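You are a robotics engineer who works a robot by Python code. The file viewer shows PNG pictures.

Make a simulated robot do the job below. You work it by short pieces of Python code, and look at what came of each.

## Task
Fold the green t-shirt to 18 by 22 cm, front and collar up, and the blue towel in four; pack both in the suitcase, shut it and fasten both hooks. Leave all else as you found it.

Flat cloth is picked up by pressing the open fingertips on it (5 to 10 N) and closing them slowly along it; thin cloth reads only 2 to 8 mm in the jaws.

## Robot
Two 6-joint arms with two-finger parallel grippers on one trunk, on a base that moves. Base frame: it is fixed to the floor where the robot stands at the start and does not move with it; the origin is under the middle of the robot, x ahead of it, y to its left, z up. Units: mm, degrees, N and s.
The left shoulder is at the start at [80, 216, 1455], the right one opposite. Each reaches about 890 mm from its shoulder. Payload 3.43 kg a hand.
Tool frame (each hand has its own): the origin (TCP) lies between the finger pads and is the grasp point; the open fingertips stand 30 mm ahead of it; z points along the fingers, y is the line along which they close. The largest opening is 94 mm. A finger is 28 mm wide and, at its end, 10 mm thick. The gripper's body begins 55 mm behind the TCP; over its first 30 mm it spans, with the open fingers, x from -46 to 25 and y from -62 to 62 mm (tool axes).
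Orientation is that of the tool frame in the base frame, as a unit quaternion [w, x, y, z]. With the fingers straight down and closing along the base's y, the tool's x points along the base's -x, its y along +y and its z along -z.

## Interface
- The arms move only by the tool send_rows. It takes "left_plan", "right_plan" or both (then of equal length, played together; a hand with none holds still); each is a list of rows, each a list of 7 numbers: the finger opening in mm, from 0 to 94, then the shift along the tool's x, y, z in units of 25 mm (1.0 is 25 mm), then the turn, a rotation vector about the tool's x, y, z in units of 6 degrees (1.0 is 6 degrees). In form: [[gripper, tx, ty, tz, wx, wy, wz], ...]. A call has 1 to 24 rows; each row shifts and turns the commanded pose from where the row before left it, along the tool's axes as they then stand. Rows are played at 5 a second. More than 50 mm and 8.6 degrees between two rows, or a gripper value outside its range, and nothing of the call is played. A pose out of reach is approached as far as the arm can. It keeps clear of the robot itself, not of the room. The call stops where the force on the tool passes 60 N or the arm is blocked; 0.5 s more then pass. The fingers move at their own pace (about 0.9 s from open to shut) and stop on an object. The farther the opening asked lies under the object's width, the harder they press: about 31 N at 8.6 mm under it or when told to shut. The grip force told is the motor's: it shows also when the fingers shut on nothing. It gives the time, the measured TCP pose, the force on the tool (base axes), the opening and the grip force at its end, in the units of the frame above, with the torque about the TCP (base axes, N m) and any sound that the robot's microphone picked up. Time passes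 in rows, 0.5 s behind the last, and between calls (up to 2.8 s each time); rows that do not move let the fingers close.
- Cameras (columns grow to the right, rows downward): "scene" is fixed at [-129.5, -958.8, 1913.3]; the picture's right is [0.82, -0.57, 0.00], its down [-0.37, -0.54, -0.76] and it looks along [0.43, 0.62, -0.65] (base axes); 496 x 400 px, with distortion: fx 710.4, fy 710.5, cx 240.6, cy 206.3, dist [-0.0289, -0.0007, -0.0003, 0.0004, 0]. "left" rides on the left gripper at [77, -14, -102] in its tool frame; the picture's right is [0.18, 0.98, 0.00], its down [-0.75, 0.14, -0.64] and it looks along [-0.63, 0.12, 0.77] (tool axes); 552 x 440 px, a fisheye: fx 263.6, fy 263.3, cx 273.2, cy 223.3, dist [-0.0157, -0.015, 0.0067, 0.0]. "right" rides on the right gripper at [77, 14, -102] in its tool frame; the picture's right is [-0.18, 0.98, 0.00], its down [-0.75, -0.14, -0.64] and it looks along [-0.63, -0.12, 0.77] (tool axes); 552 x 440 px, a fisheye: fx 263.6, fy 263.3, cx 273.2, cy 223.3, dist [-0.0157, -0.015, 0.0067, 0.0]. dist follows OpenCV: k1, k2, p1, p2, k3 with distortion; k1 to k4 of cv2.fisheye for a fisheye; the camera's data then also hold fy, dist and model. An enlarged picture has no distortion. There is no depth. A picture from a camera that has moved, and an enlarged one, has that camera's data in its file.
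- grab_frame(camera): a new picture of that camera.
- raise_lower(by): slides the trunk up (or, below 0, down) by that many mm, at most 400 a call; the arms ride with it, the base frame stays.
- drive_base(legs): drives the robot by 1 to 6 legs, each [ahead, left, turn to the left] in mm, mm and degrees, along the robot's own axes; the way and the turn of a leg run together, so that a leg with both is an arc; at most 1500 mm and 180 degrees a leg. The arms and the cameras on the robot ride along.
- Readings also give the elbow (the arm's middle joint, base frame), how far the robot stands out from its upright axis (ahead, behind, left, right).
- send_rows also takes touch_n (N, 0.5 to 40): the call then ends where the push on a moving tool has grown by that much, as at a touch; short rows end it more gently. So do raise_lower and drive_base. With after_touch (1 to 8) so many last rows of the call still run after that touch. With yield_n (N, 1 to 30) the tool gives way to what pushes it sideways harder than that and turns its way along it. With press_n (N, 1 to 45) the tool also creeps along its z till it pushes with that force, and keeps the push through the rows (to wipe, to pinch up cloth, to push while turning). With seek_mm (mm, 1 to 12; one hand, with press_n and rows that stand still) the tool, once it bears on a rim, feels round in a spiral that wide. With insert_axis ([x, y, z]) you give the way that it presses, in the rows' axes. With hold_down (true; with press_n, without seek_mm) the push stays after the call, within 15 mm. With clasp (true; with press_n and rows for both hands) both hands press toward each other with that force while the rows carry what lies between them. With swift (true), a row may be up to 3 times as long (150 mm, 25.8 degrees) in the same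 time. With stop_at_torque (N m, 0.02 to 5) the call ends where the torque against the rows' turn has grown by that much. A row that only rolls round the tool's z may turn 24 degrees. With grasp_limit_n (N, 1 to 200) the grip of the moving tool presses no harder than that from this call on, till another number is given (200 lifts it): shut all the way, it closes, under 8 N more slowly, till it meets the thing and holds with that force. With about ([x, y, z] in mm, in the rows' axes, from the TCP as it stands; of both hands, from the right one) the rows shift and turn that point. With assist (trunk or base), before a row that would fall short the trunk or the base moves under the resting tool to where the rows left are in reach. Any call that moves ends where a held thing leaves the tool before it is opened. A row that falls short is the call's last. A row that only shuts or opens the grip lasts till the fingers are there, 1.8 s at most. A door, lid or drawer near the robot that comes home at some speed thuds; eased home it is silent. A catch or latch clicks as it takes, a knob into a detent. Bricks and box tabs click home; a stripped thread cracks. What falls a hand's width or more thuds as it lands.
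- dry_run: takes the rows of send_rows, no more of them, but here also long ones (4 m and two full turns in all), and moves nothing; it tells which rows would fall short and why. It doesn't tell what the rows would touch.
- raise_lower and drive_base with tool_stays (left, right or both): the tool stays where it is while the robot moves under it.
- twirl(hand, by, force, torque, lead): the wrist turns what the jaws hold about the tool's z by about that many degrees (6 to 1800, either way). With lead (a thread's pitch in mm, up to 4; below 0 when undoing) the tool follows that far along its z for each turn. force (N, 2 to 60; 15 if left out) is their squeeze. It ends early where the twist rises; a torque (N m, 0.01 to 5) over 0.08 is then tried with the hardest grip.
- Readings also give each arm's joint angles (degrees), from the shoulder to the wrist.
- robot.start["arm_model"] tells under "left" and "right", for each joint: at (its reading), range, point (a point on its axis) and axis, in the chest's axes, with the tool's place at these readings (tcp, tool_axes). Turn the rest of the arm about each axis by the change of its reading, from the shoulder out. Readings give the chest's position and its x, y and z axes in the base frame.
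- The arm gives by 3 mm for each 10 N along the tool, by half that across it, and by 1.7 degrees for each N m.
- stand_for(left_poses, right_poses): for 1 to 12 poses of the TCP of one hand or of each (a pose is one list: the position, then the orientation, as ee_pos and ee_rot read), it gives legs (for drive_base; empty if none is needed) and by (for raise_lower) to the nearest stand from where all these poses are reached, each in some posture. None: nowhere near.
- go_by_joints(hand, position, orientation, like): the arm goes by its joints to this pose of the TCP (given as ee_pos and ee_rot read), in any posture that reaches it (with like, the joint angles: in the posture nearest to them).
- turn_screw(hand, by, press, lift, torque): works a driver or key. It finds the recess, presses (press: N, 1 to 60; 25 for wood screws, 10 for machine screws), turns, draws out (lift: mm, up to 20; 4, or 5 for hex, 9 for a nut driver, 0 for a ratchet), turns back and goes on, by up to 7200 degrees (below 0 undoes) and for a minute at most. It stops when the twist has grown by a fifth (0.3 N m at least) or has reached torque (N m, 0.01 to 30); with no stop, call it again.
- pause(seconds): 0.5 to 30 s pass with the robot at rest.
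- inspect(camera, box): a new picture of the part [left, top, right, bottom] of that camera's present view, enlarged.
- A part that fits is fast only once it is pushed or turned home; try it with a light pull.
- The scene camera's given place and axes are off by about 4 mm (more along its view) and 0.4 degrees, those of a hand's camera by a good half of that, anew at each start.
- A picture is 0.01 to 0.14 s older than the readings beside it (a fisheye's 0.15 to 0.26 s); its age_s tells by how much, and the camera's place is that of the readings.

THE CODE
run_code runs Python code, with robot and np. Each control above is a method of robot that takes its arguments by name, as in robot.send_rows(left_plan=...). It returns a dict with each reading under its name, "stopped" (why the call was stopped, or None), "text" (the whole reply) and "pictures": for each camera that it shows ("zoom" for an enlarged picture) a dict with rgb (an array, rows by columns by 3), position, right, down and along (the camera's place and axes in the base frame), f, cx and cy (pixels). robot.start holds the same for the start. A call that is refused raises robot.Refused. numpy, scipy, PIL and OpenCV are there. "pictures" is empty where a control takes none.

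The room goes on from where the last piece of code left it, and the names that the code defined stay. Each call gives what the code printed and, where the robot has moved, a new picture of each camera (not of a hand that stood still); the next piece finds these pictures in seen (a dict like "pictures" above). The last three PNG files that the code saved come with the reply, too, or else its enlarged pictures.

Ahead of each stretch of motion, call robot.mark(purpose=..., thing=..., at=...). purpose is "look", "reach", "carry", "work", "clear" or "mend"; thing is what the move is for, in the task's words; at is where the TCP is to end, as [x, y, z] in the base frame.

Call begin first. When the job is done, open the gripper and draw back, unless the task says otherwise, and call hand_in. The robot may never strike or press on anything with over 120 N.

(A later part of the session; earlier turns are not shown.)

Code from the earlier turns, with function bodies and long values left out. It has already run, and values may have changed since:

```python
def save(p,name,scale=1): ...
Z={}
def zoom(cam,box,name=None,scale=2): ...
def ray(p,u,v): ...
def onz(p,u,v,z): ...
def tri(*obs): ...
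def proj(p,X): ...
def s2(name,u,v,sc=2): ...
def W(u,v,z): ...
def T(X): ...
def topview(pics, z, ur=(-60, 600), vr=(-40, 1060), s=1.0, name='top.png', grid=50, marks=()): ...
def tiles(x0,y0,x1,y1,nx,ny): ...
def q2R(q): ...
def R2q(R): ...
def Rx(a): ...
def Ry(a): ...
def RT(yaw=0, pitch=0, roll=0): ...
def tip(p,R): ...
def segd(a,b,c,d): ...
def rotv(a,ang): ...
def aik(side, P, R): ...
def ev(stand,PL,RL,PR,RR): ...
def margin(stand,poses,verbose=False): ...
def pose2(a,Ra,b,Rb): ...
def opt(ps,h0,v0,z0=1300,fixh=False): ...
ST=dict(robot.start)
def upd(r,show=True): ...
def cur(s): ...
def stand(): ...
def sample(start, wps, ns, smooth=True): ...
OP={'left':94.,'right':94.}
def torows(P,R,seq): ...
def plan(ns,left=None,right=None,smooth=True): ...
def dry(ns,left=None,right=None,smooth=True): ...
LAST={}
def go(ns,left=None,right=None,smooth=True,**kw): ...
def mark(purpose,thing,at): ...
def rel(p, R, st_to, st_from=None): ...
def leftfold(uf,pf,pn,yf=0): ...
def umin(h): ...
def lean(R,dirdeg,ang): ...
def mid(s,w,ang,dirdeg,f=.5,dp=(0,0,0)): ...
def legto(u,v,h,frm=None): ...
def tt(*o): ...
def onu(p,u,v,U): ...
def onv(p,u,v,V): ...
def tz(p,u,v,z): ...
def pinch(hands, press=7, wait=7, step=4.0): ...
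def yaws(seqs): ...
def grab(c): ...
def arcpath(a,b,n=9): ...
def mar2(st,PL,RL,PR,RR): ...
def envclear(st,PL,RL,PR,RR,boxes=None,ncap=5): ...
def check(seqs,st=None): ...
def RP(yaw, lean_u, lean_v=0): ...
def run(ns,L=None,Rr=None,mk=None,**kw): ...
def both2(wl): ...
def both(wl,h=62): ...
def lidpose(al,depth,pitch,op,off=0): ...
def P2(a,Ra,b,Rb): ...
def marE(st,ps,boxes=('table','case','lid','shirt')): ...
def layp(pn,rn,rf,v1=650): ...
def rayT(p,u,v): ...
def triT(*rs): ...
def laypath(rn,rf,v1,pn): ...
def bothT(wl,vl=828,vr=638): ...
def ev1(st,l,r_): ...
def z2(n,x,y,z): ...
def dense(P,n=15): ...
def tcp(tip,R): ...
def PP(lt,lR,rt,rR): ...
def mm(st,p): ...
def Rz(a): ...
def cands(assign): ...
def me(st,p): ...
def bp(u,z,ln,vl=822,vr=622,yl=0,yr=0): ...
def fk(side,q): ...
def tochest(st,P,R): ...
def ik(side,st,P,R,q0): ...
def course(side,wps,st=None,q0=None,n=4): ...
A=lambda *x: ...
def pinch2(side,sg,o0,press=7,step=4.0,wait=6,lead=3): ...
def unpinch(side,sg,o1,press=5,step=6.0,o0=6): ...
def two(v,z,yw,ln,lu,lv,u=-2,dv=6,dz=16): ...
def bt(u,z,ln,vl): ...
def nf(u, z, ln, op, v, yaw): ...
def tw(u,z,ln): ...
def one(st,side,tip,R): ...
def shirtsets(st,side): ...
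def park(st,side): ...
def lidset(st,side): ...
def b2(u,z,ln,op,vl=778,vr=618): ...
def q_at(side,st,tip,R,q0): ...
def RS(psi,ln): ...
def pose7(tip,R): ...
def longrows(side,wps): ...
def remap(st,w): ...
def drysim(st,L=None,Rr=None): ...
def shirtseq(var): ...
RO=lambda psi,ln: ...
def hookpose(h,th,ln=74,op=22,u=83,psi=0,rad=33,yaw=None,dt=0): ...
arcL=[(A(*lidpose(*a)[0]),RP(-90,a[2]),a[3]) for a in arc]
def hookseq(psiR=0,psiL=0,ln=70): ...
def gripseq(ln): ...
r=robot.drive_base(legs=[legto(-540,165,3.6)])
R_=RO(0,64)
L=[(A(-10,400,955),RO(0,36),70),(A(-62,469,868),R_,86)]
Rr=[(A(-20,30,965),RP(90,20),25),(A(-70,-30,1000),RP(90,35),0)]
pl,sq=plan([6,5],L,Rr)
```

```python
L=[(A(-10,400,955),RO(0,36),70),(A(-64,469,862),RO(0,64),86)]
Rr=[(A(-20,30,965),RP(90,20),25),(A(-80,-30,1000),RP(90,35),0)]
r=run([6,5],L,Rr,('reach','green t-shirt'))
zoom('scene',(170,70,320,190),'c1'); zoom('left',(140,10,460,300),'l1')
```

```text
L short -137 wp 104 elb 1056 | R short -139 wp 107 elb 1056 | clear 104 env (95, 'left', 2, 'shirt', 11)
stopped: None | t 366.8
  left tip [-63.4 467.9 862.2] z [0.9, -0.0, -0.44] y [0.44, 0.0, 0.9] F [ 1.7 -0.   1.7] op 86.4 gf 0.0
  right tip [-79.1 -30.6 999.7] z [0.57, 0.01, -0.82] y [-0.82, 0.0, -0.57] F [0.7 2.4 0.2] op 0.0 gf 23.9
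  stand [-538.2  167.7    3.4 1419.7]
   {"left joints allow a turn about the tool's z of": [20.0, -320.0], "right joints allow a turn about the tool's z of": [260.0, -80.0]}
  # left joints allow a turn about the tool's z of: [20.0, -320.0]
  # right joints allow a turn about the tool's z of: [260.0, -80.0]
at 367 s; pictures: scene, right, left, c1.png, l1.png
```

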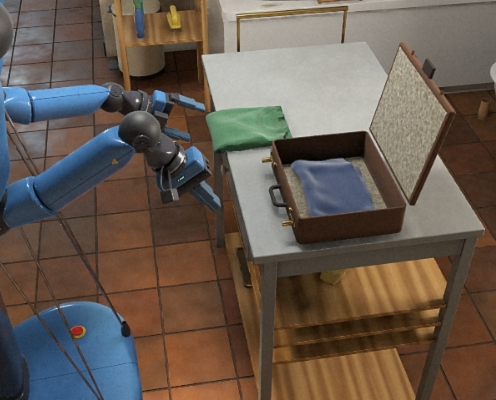

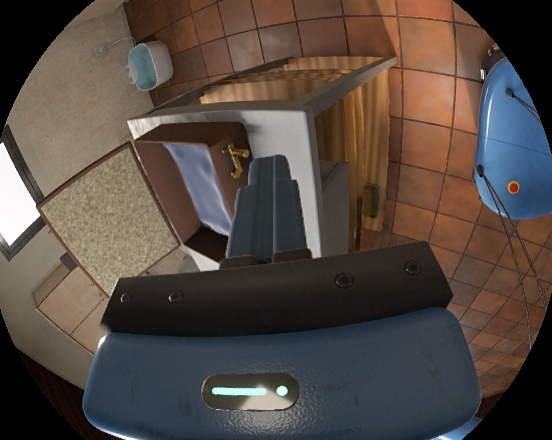

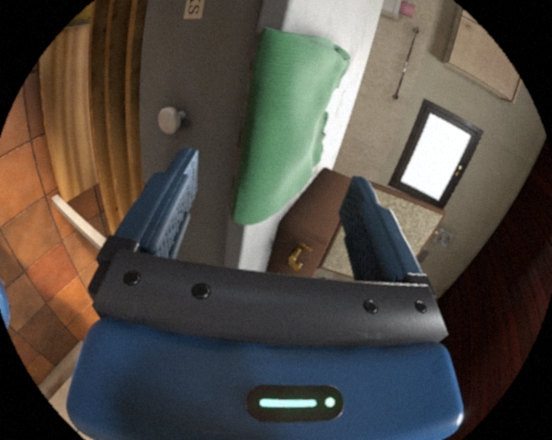

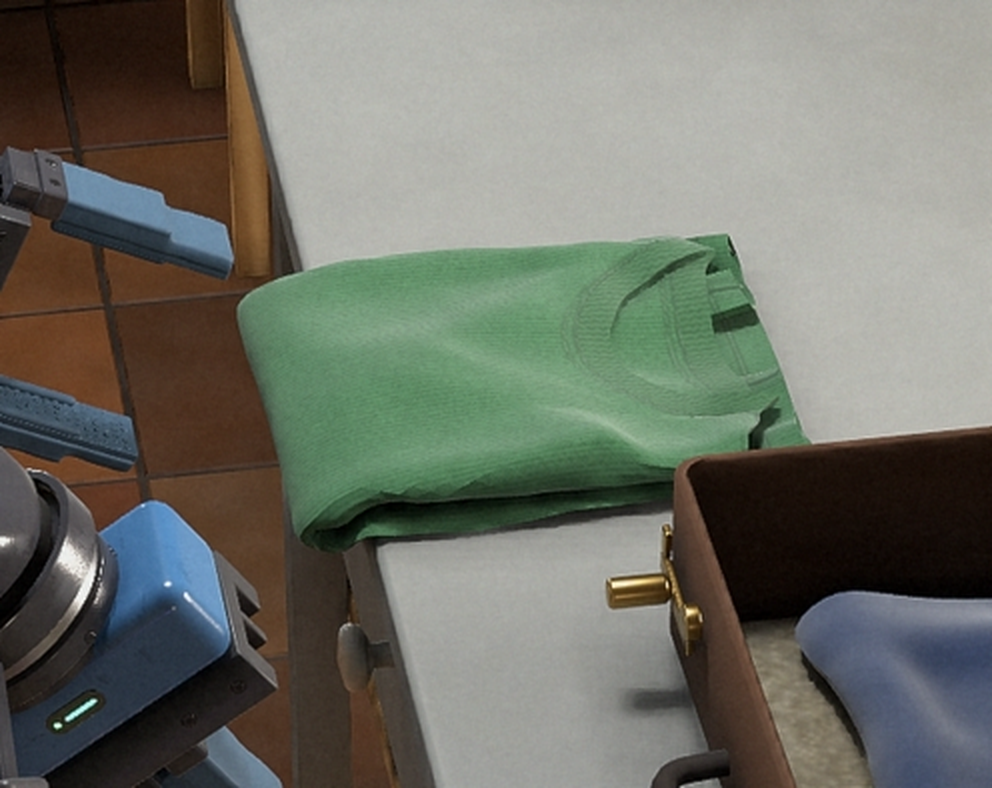

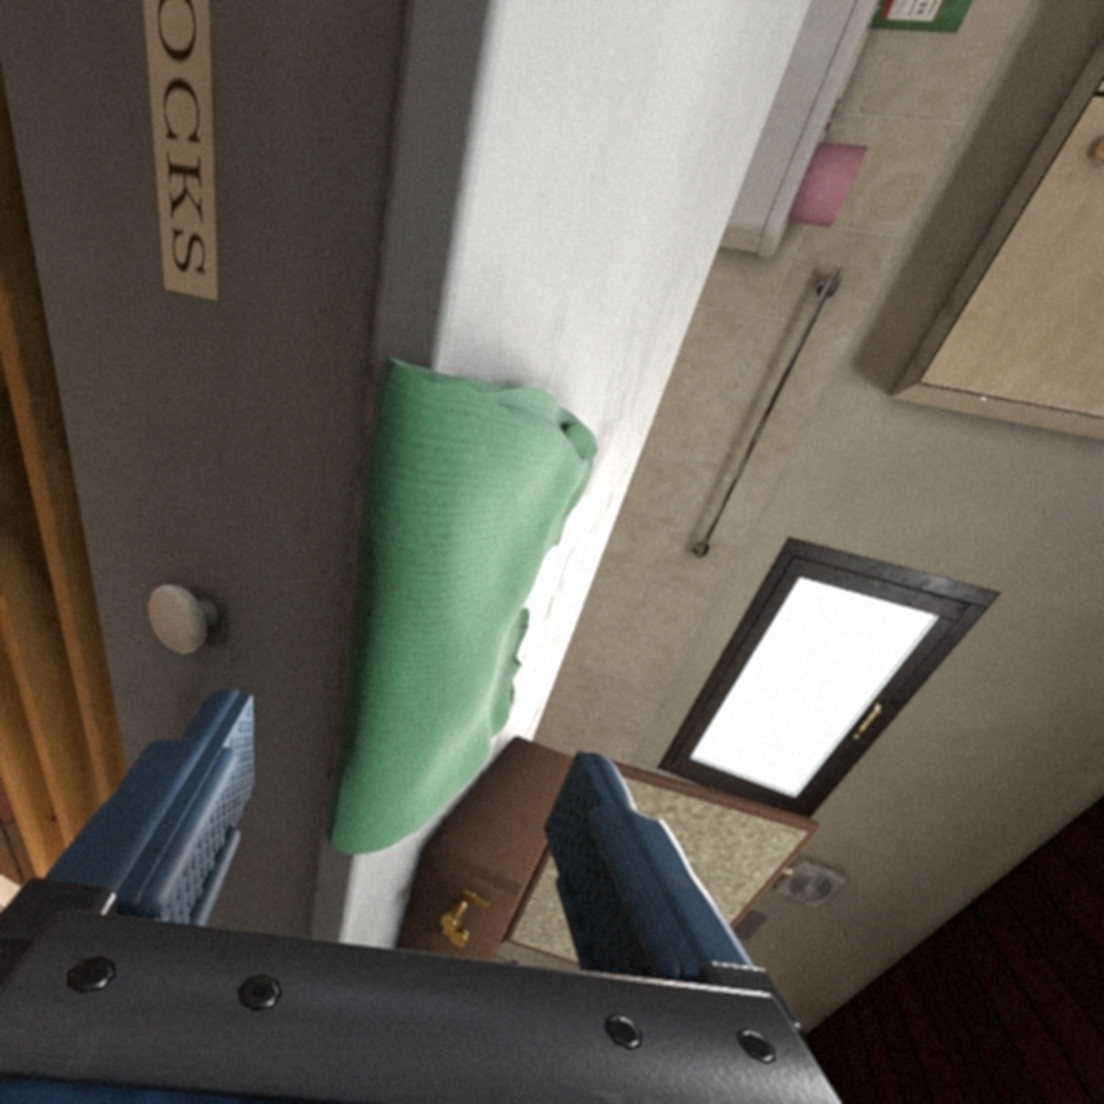

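```python
for x,y in [(390,360),(333,840),(358,610),(435,370)]:
    print((x,y),[onu(*s2('l1',x,y),U).round(1) for U in (-33,-22,0)])
print(tt(s2('l1',342,850),s2('c1',305,540)), tt(s2('l1',400,362),s2('c1',242,305)))
topview([Z['c1']],840,ur=(-70,230),vr=(330,610),s=2.5,name='/tmp/tv.png',grid=25);
```

```text
(390, 360) [array([-33. , 552.8, 823. ]), array([-22. , 553.4, 817.1]), array([  0. , 554.6, 805.3])]
(333, 840) [array([-33. , 398.3, 823.5]), array([-22. , 387.9, 817.6]), array([  0. , 367.3, 805.8])]
(358, 610) [array([-33. , 493.5, 822.3]), array([-22. , 489.9, 816.4]), array([  0. , 482.7, 804.5])]
(435, 370) [array([-33. , 552.9, 835.4]), array([-22. , 553.5, 830.4]), array([  0. , 554.7, 820.3])]
(array([-27.7, 387.7, 823.5]), [2.3, 2.3]) (array([-32.3, 552.7, 824.9]), [0.5, 0.5])
at 367 s; pictures: tv.png
```

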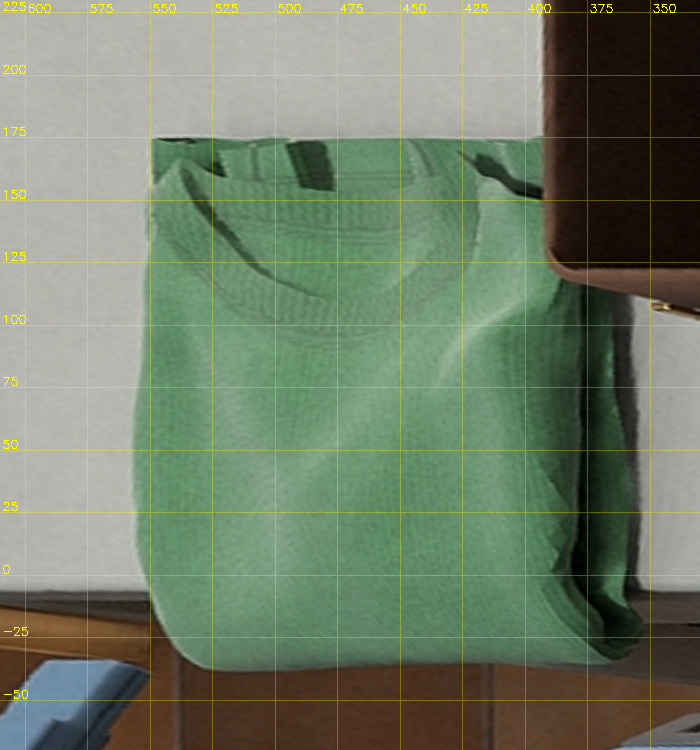

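```python
R_=RO(0,64)
L=[(A(2,470,833),R_,80),(A(2,470,833),R_,40),(A(2,470,833),R_,0),(A(2,470,833),R_,0)]
r=run([4,3,4,2],L,None,('reach','green t-shirt'))
zoom('scene',(170,70,320,190),'c1'); zoom('left',(140,10,460,300),'l1')
```

```text
L short -128 wp 23 elb 1056 | R short -359 wp 86 elb 1060 | clear 288 env (23, 'left', 2, 'shirt', 4)
stopped: None | t 376.5
  left tip [  2.  470.4 832.9] z [0.9, 0.0, -0.44] y [0.44, -0.0, 0.9] F [ 2.7 -0.5  0. ] op 8.6 gf 21.6
  right tip [-79.1 -30.7 999.7] z [0.57, 0.01, -0.82] y [-0.82, 0.0, -0.57] F [0.6 2.5 0.3] op 0.0 gf 23.6
  stand [-538.2  167.7    3.4 1419.7]
   {'left_mean force': [1.53, -0.26, 0.35], 'right_mean force': [1.58, 1.92, 0.3], "left joints allow a turn about the tool's z of": [20.0, -320.0]}
  # left_mean force: [1.53, -0.26, 0.35]
  # right_mean force: [1.58, 1.92, 0.3]
  # left joints allow a turn about the tool's z of: [20.0, -320.0]
at 377 s; pictures: scene, left, c1.png, l1.png
```

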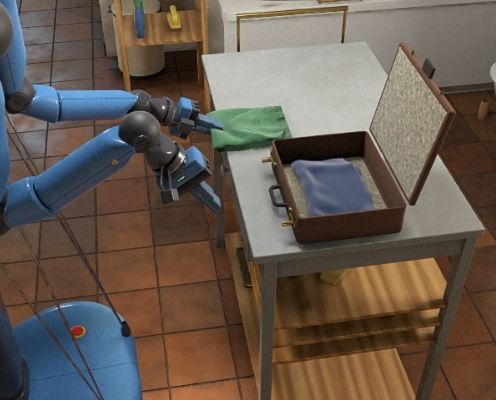

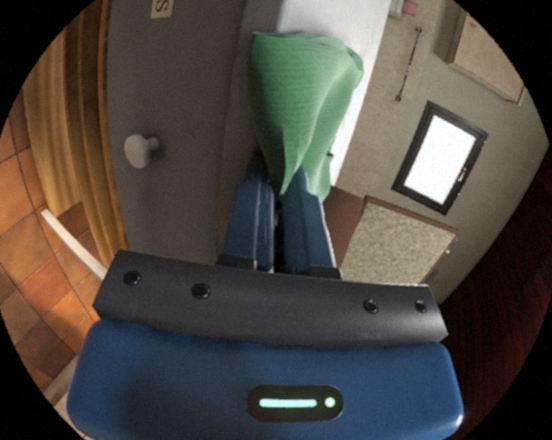

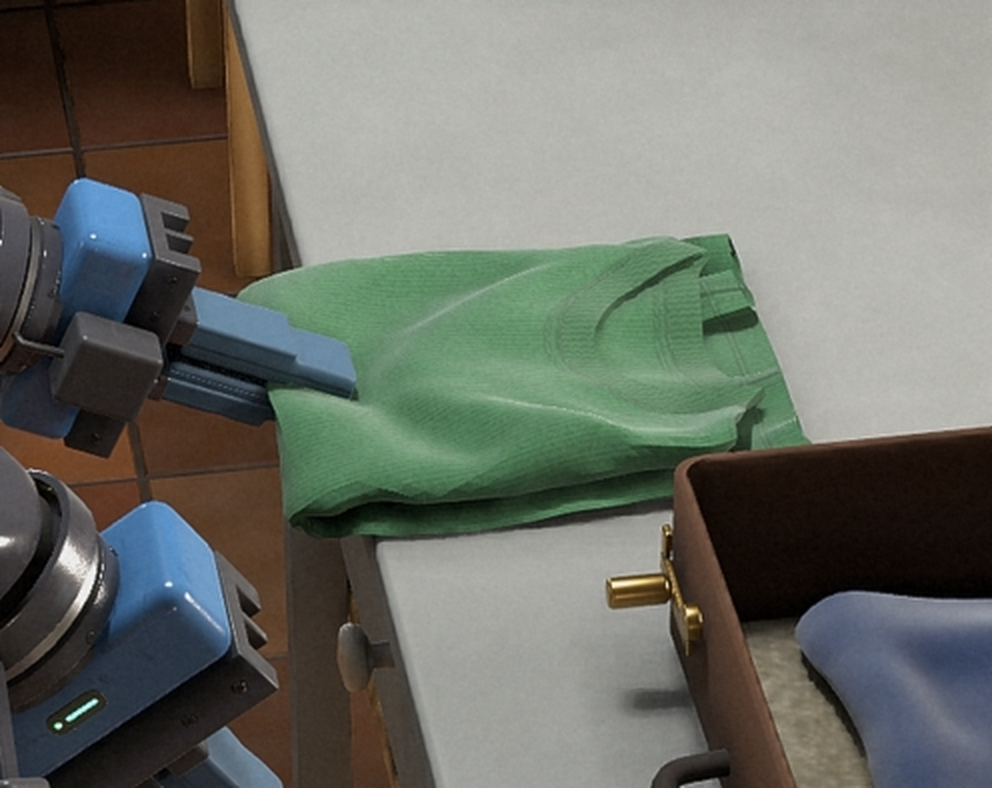

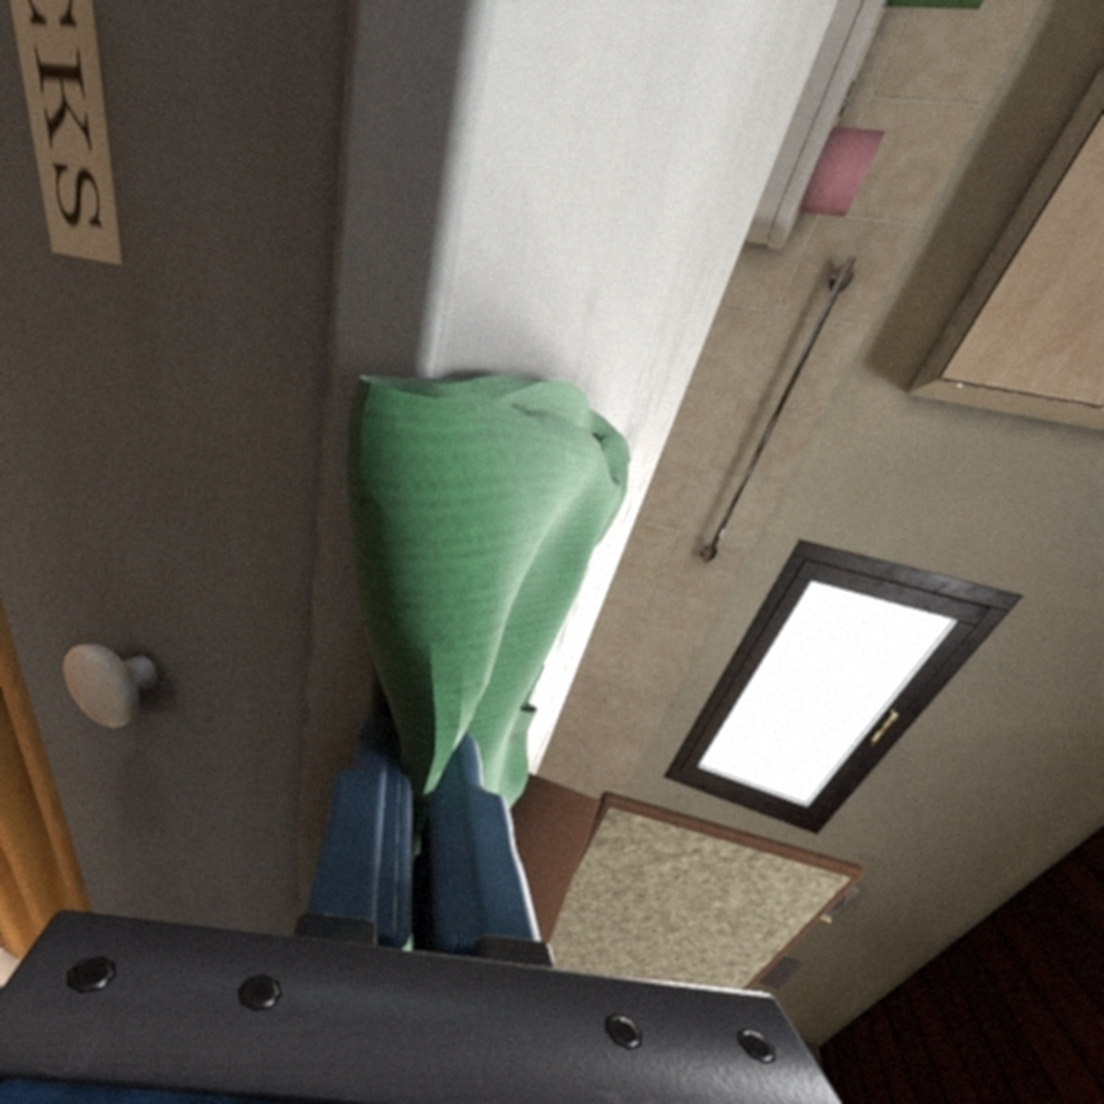

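```python
L=[(A(12,470,880),RO(0,58),0),(A(50,470,955),RO(0,50),0),(A(95,470,1010),RO(0,45),0)]
r=run([3,4,4],L,None,('carry','green t-shirt'))
zoom('scene',(170,10,350,170),'c1'); zoom('left',(110,0,430,300),'l1')
```

```text
L short -144 wp 72 elb 1055 | R short -359 wp 86 elb 1060 | clear 302 env (28, 'left', 2, 'shirt', 1)
stopped: None | t 379.2
  left tip [  96.1  469.9 1009.3] z [0.7, 0.0, -0.71] y [0.71, 0.0, 0.7] F [ 1.1  0.8 -1.5] op 8.4 gf 21.2
  right tip [-78.6 -30.5 999.5] z [0.57, 0.01, -0.82] y [-0.82, 0.0, -0.57] F [0.7 2.  0.5] op 0.0 gf 23.8
  stand [-538.2  167.7    3.4 1419.7]
   {"left joints allow a turn about the tool's z of": [70.0, -270.0]}
  # left joints allow a turn about the tool's z of: [70.0, -270.0]
at 380 s; pictures: scene, left, c1.png, l1.png
```

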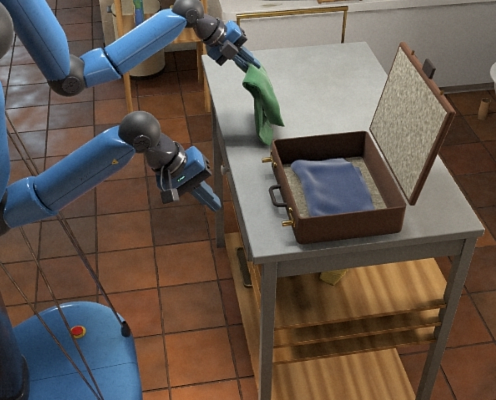

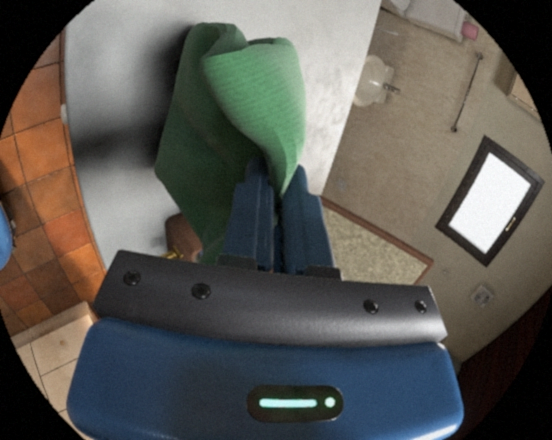

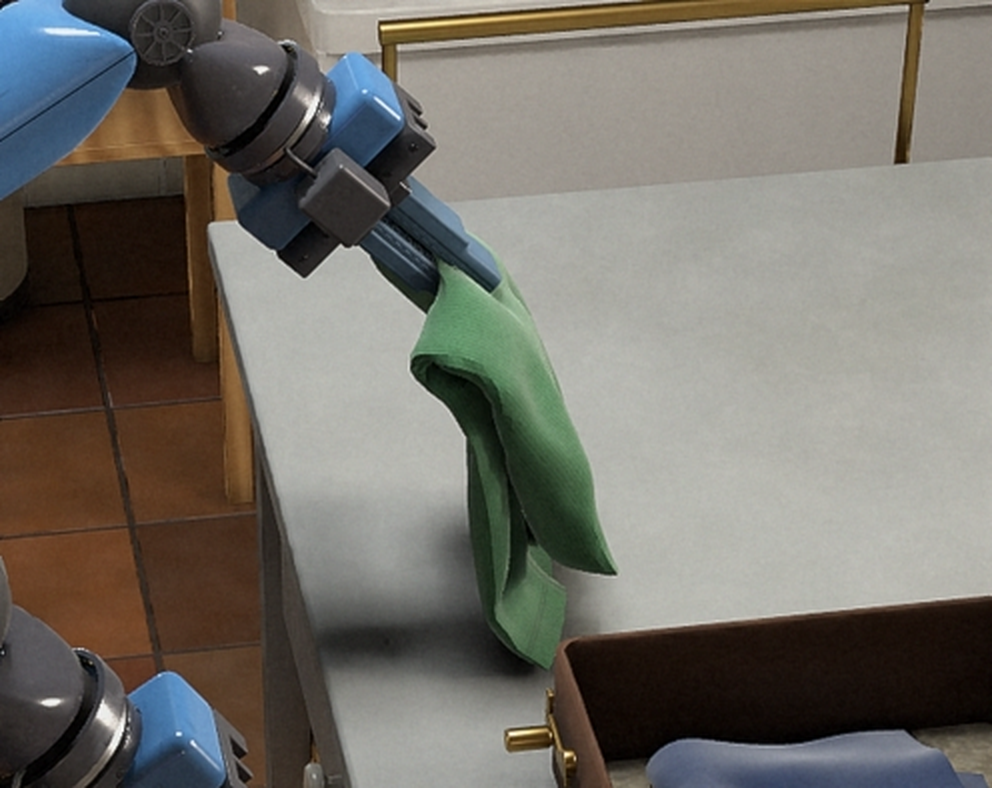

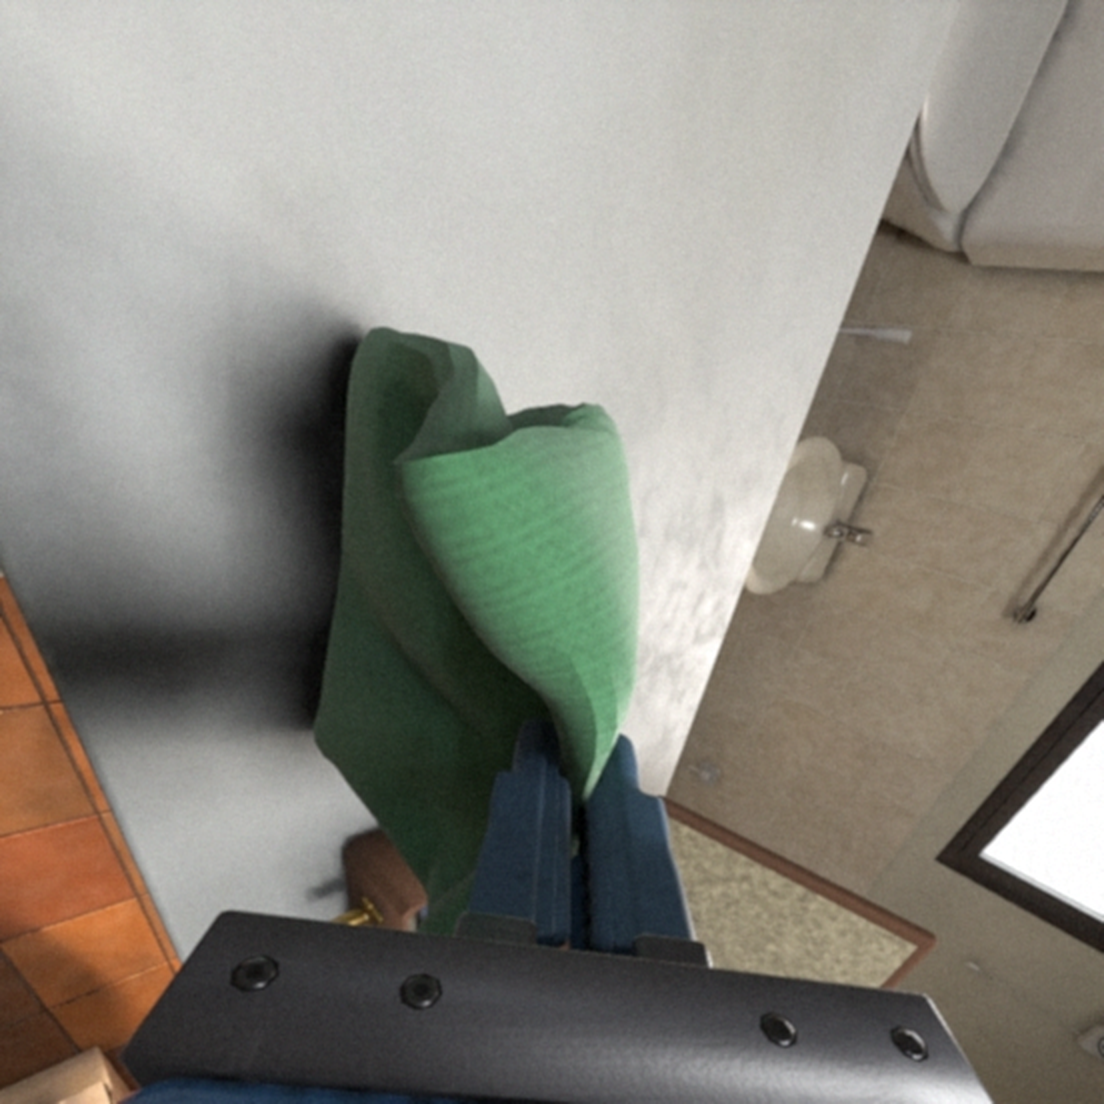

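```python
L=[(A(98,470,1075),RO(25,45),0),(A(90,470,1112),RO(90,43),0)]
q=course('left',L,n=8)
SC=(-405,-35,3.4,1420)
lay=[(A(223,267,1112),RO(90,43),0),(A(222,235,1085),RO(90,40),0),(A(222,245,1048),RO(90,36),0),(A(222,160,935),RO(90,28),0),(A(222,80,868),RO(90,22),0)]
course('left',lay,SC,q)
print(drysim(SC,lay,[(A(54,-233,1000),RP(90,35),0)]*len(lay)))
pl,sq=plan([4,9],L,None); check(sq); print(robot.dry_run(**pl)['text'])
```

```text
left [  98.  470. 1075.] [ -2.  17. 109. -16. -84. -71.] 
   left [  90.  470. 1112.] [ -11.   41.   76.  -48. -115.  -14.] 
   left [ 223.  267. 1112.] [ -11.   41.   76.  -48. -115.  -14.] 
   left [ 222.  235. 1085.] [ -14.   41.   73.  -44. -115.   -9.] 
   left [ 222.  245. 1048.] [ -11.   39.   72.  -39. -111.   -6.] 
   left [222. 160. 935.] [-17.  39.  54. -28. -99.  11.] 
   left [222.  80. 868.] [-22.  49.  24. -21. -82.  24.] 
every row is in reach
L short -101 wp 115 elb 1074 | R short -358 wp 86 elb 1060 | clear 273 env (182, 'left', 3, 'shirt', 1)
every row is in reach
at 383 s; pictures: scene
```

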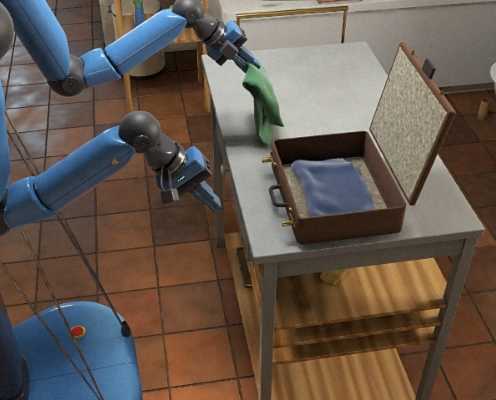

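```python
SC=(-398,-52,3.4,1420)
L=[(A(98,475,1075),RO(25,46),0),(A(82,485,1108),RO(90,47),0)]
q=course('left',L,n=8)
lay=[(A(222,265,1108),RO(90,47),0),(A(222,232,1080),RO(90,42),0),(A(222,245,1048),RO(90,36),0),(A(222,160,935),RO(90,28),0),(A(222,80,868),RO(90,22),0)]
course('left',lay,SC,q)
hs=hookseq(0,20,64); pr=(A(175,110,916),RP(45,12),0)
t1=drysim(SC,lay,[(A(60,-250,1000),RP(90,35),0)]*len(lay)); t2=drysim(SC,hs,[pr]*len(hs)); t3=drysim(SC,arcL,[(A(60,-250,1000),RP(90,35),0)]*len(arcL)); print(t1,t2,t3)
if t1.startswith('every') and t2.startswith('every') and t3.startswith('every'):
    r=run([4,10],L,None,('carry','green t-shirt'))
    zoom('scene',(170,0,350,160),'c1'); zoom('left',(110,0,430,300),'l1')
```

```text
left [  98.  475. 1075.] [ -1.  16. 109. -16. -82. -72.] 
   left [  82.  485. 1108.] [ -11.   39.   77.  -52. -113.  -15.] 
   left [ 222.  265. 1108.] [ -11.   39.   77.  -52. -113.  -15.] 
   left [ 222.  232. 1080.] [ -13.   39.   75.  -46. -114.  -10.] 
   left [ 222.  245. 1048.] [ -10.   37.   75.  -39. -111.   -8.] 
   left [222. 160. 935.] [ -15.   37.   58.  -28. -100.    8.] 
   left [222.  80. 868.] [-21.  43.  36. -21. -86.  20.] 
every row is in reach every row is in reach every row is in reach
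L short -106 wp 113 elb 1073 | R short -358 wp 86 elb 1060 | clear 276 env (182, 'left', 3, 'shirt', 1)
stopped: None | t 388.6
  left tip [  81.5  485.4 1108.2] z [0.0, 0.73, -0.68] y [0.0, 0.68, 0.73] F [ 0.3 -1.6 -1.8] op 8.4 gf 19.8
  right tip [-78.5 -30.4 999.4] z [0.57, 0.01, -0.82] y [-0.82, 0.0, -0.57] F [0.6 2.  0.4] op 0.0 gf 23.6
  stand [-538.2  167.7    3.4 1419.7]
   {"left joints allow a turn about the tool's z of": [150.0, -180.0]}
  # left joints allow a turn about the tool's z of: [150.0, -180.0]
at 389 s; pictures: scene, left, c1.png, l1.png
```

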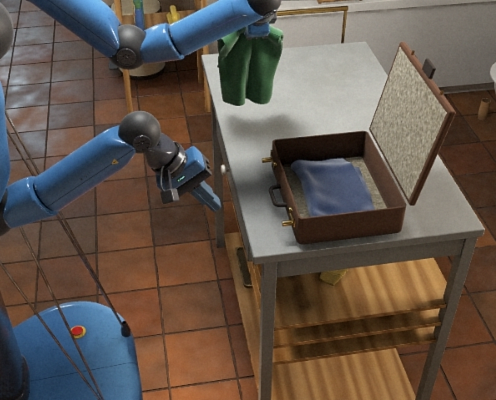

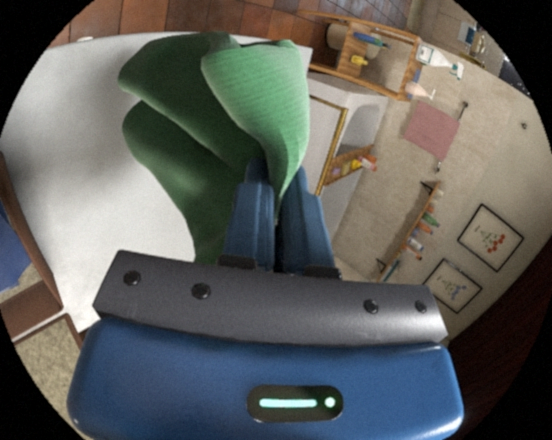

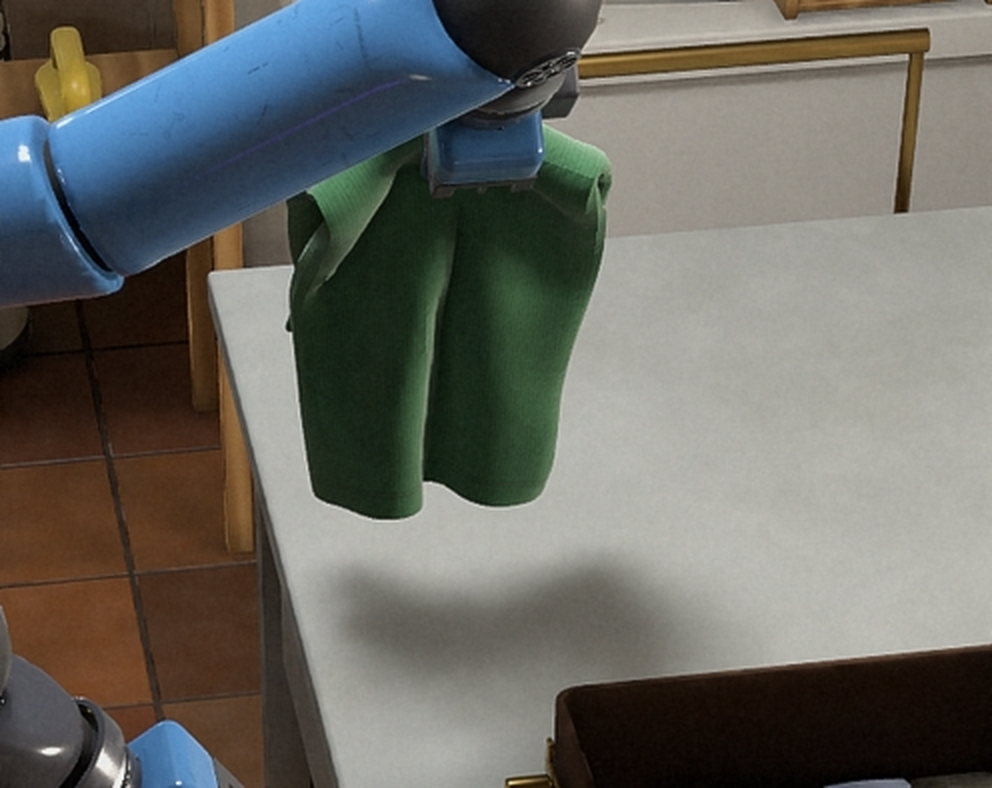

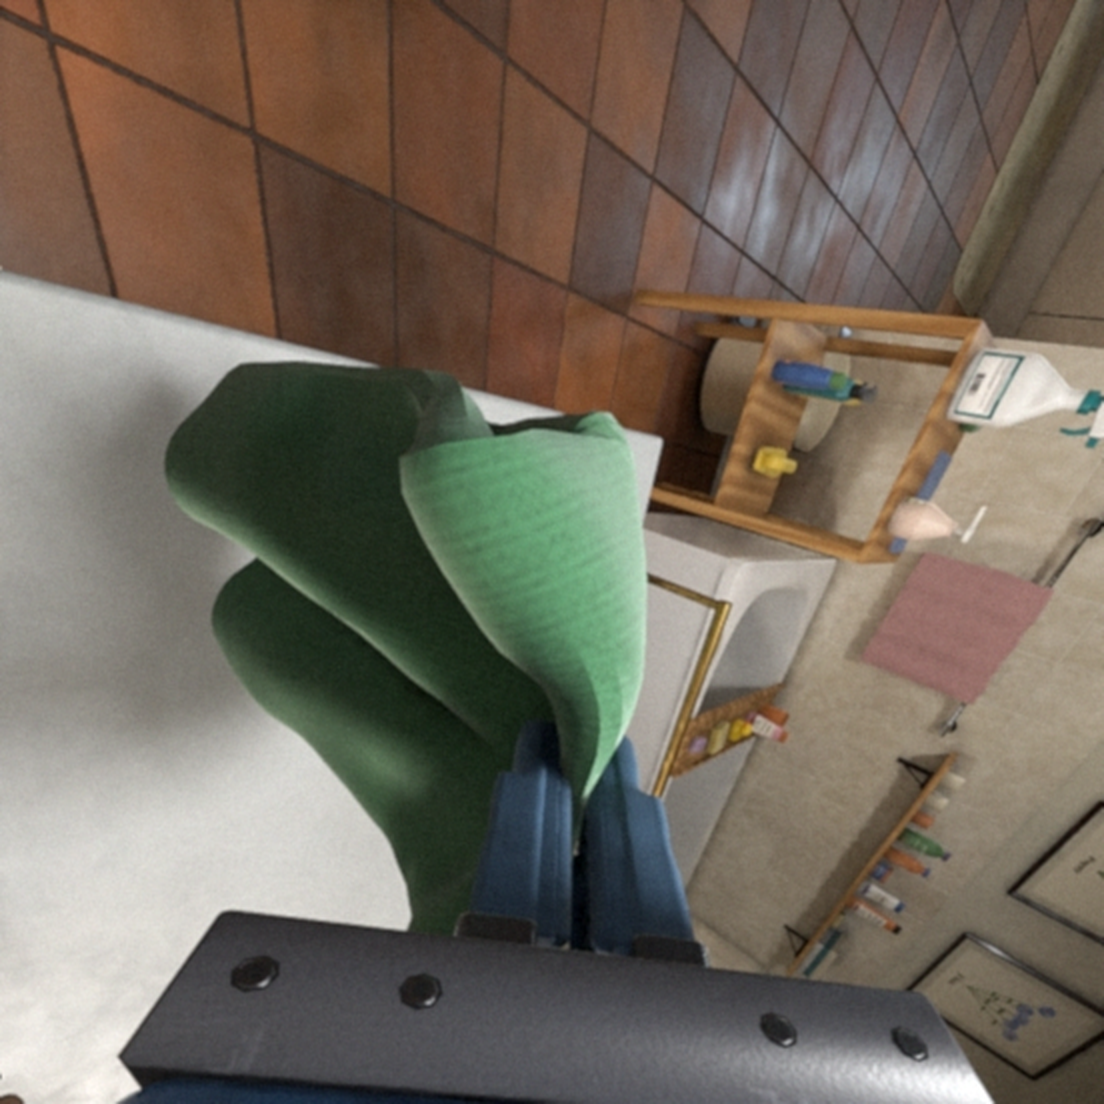

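```python
print(stand(), cur('left')[0], OP, ST['clock'])
for a,b in [((385,518),(168,468)),((315,495),(245,365)),((500,505),(213,620)),((425,482),(260,560))]:
    print(tt(s2('c1',*a),s2('l1',*b)))
zoom('right',(100,60,420,330),'r1')
```

```text
(np.float64(-538.1810849200007), np.float64(167.66362108200738), 3.3999999999999986, 1419.7) [  81.4  463.4 1128.6] {'left': 0.0, 'right': 0.0} 388.6
(array([ 42.4, 456.7, 914.3]), [3.3, 3.3])
(array([  9.3, 493.6, 908.4]), [2.0, 2.0])
(array([101.5, 459.1, 914.1]), [0.2, 0.2])
(array([ 70.2, 480.9, 920. ]), [5.7, 5.7])
at 392 s; pictures: r1.png
```

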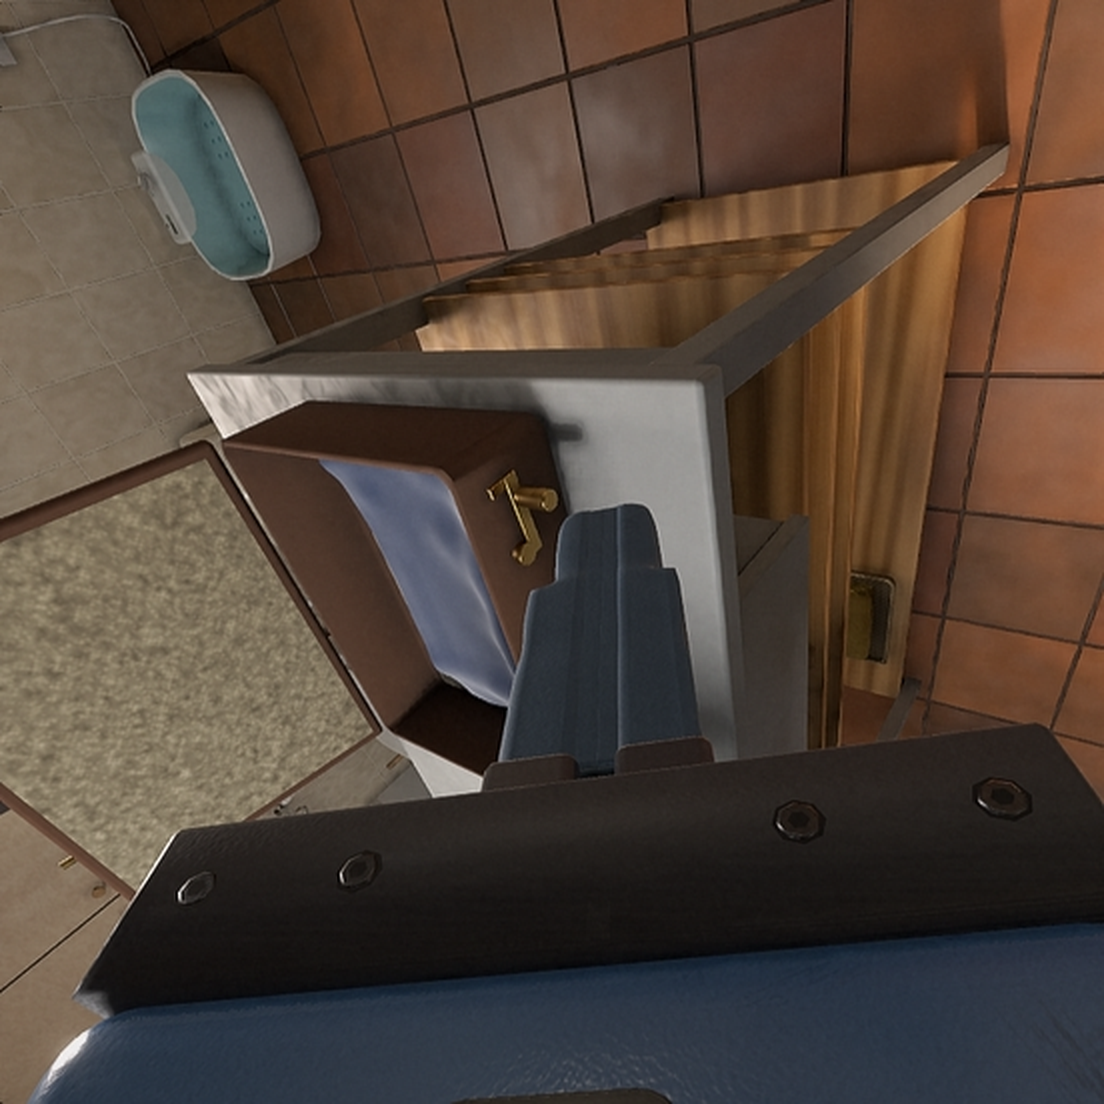

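```python
mark('carry','green t-shirt',(222,243,1128))
r=robot.drive_base(legs=[legto(-398,-56,3.4)]); upd(r)
zoom('scene',(240,20,440,230),'c1'); zoom('left',(60,0,400,320),'l1'); zoom('right',(20,130,260,340),'r1')
```

```text
stopped: None | t 394.3
  left tip [ 223.1  254.3 1107.8] z [0.01, 0.73, -0.68] y [0.0, 0.68, 0.73] F [-0.1 -0.4 -0.5] op 8.4 gf 20.4
  right tip [  62.5 -261.3  999.1] z [0.57, 0.0, -0.82] y [-0.82, 0.0, -0.57] F [-0.7  2.7  0.4] op 0.0 gf 23.4
  stand [-396.4  -63.3    3.4 1419.7]
at 396 s; pictures: scene, right, left, c1.png, l1.png, r1.png
```

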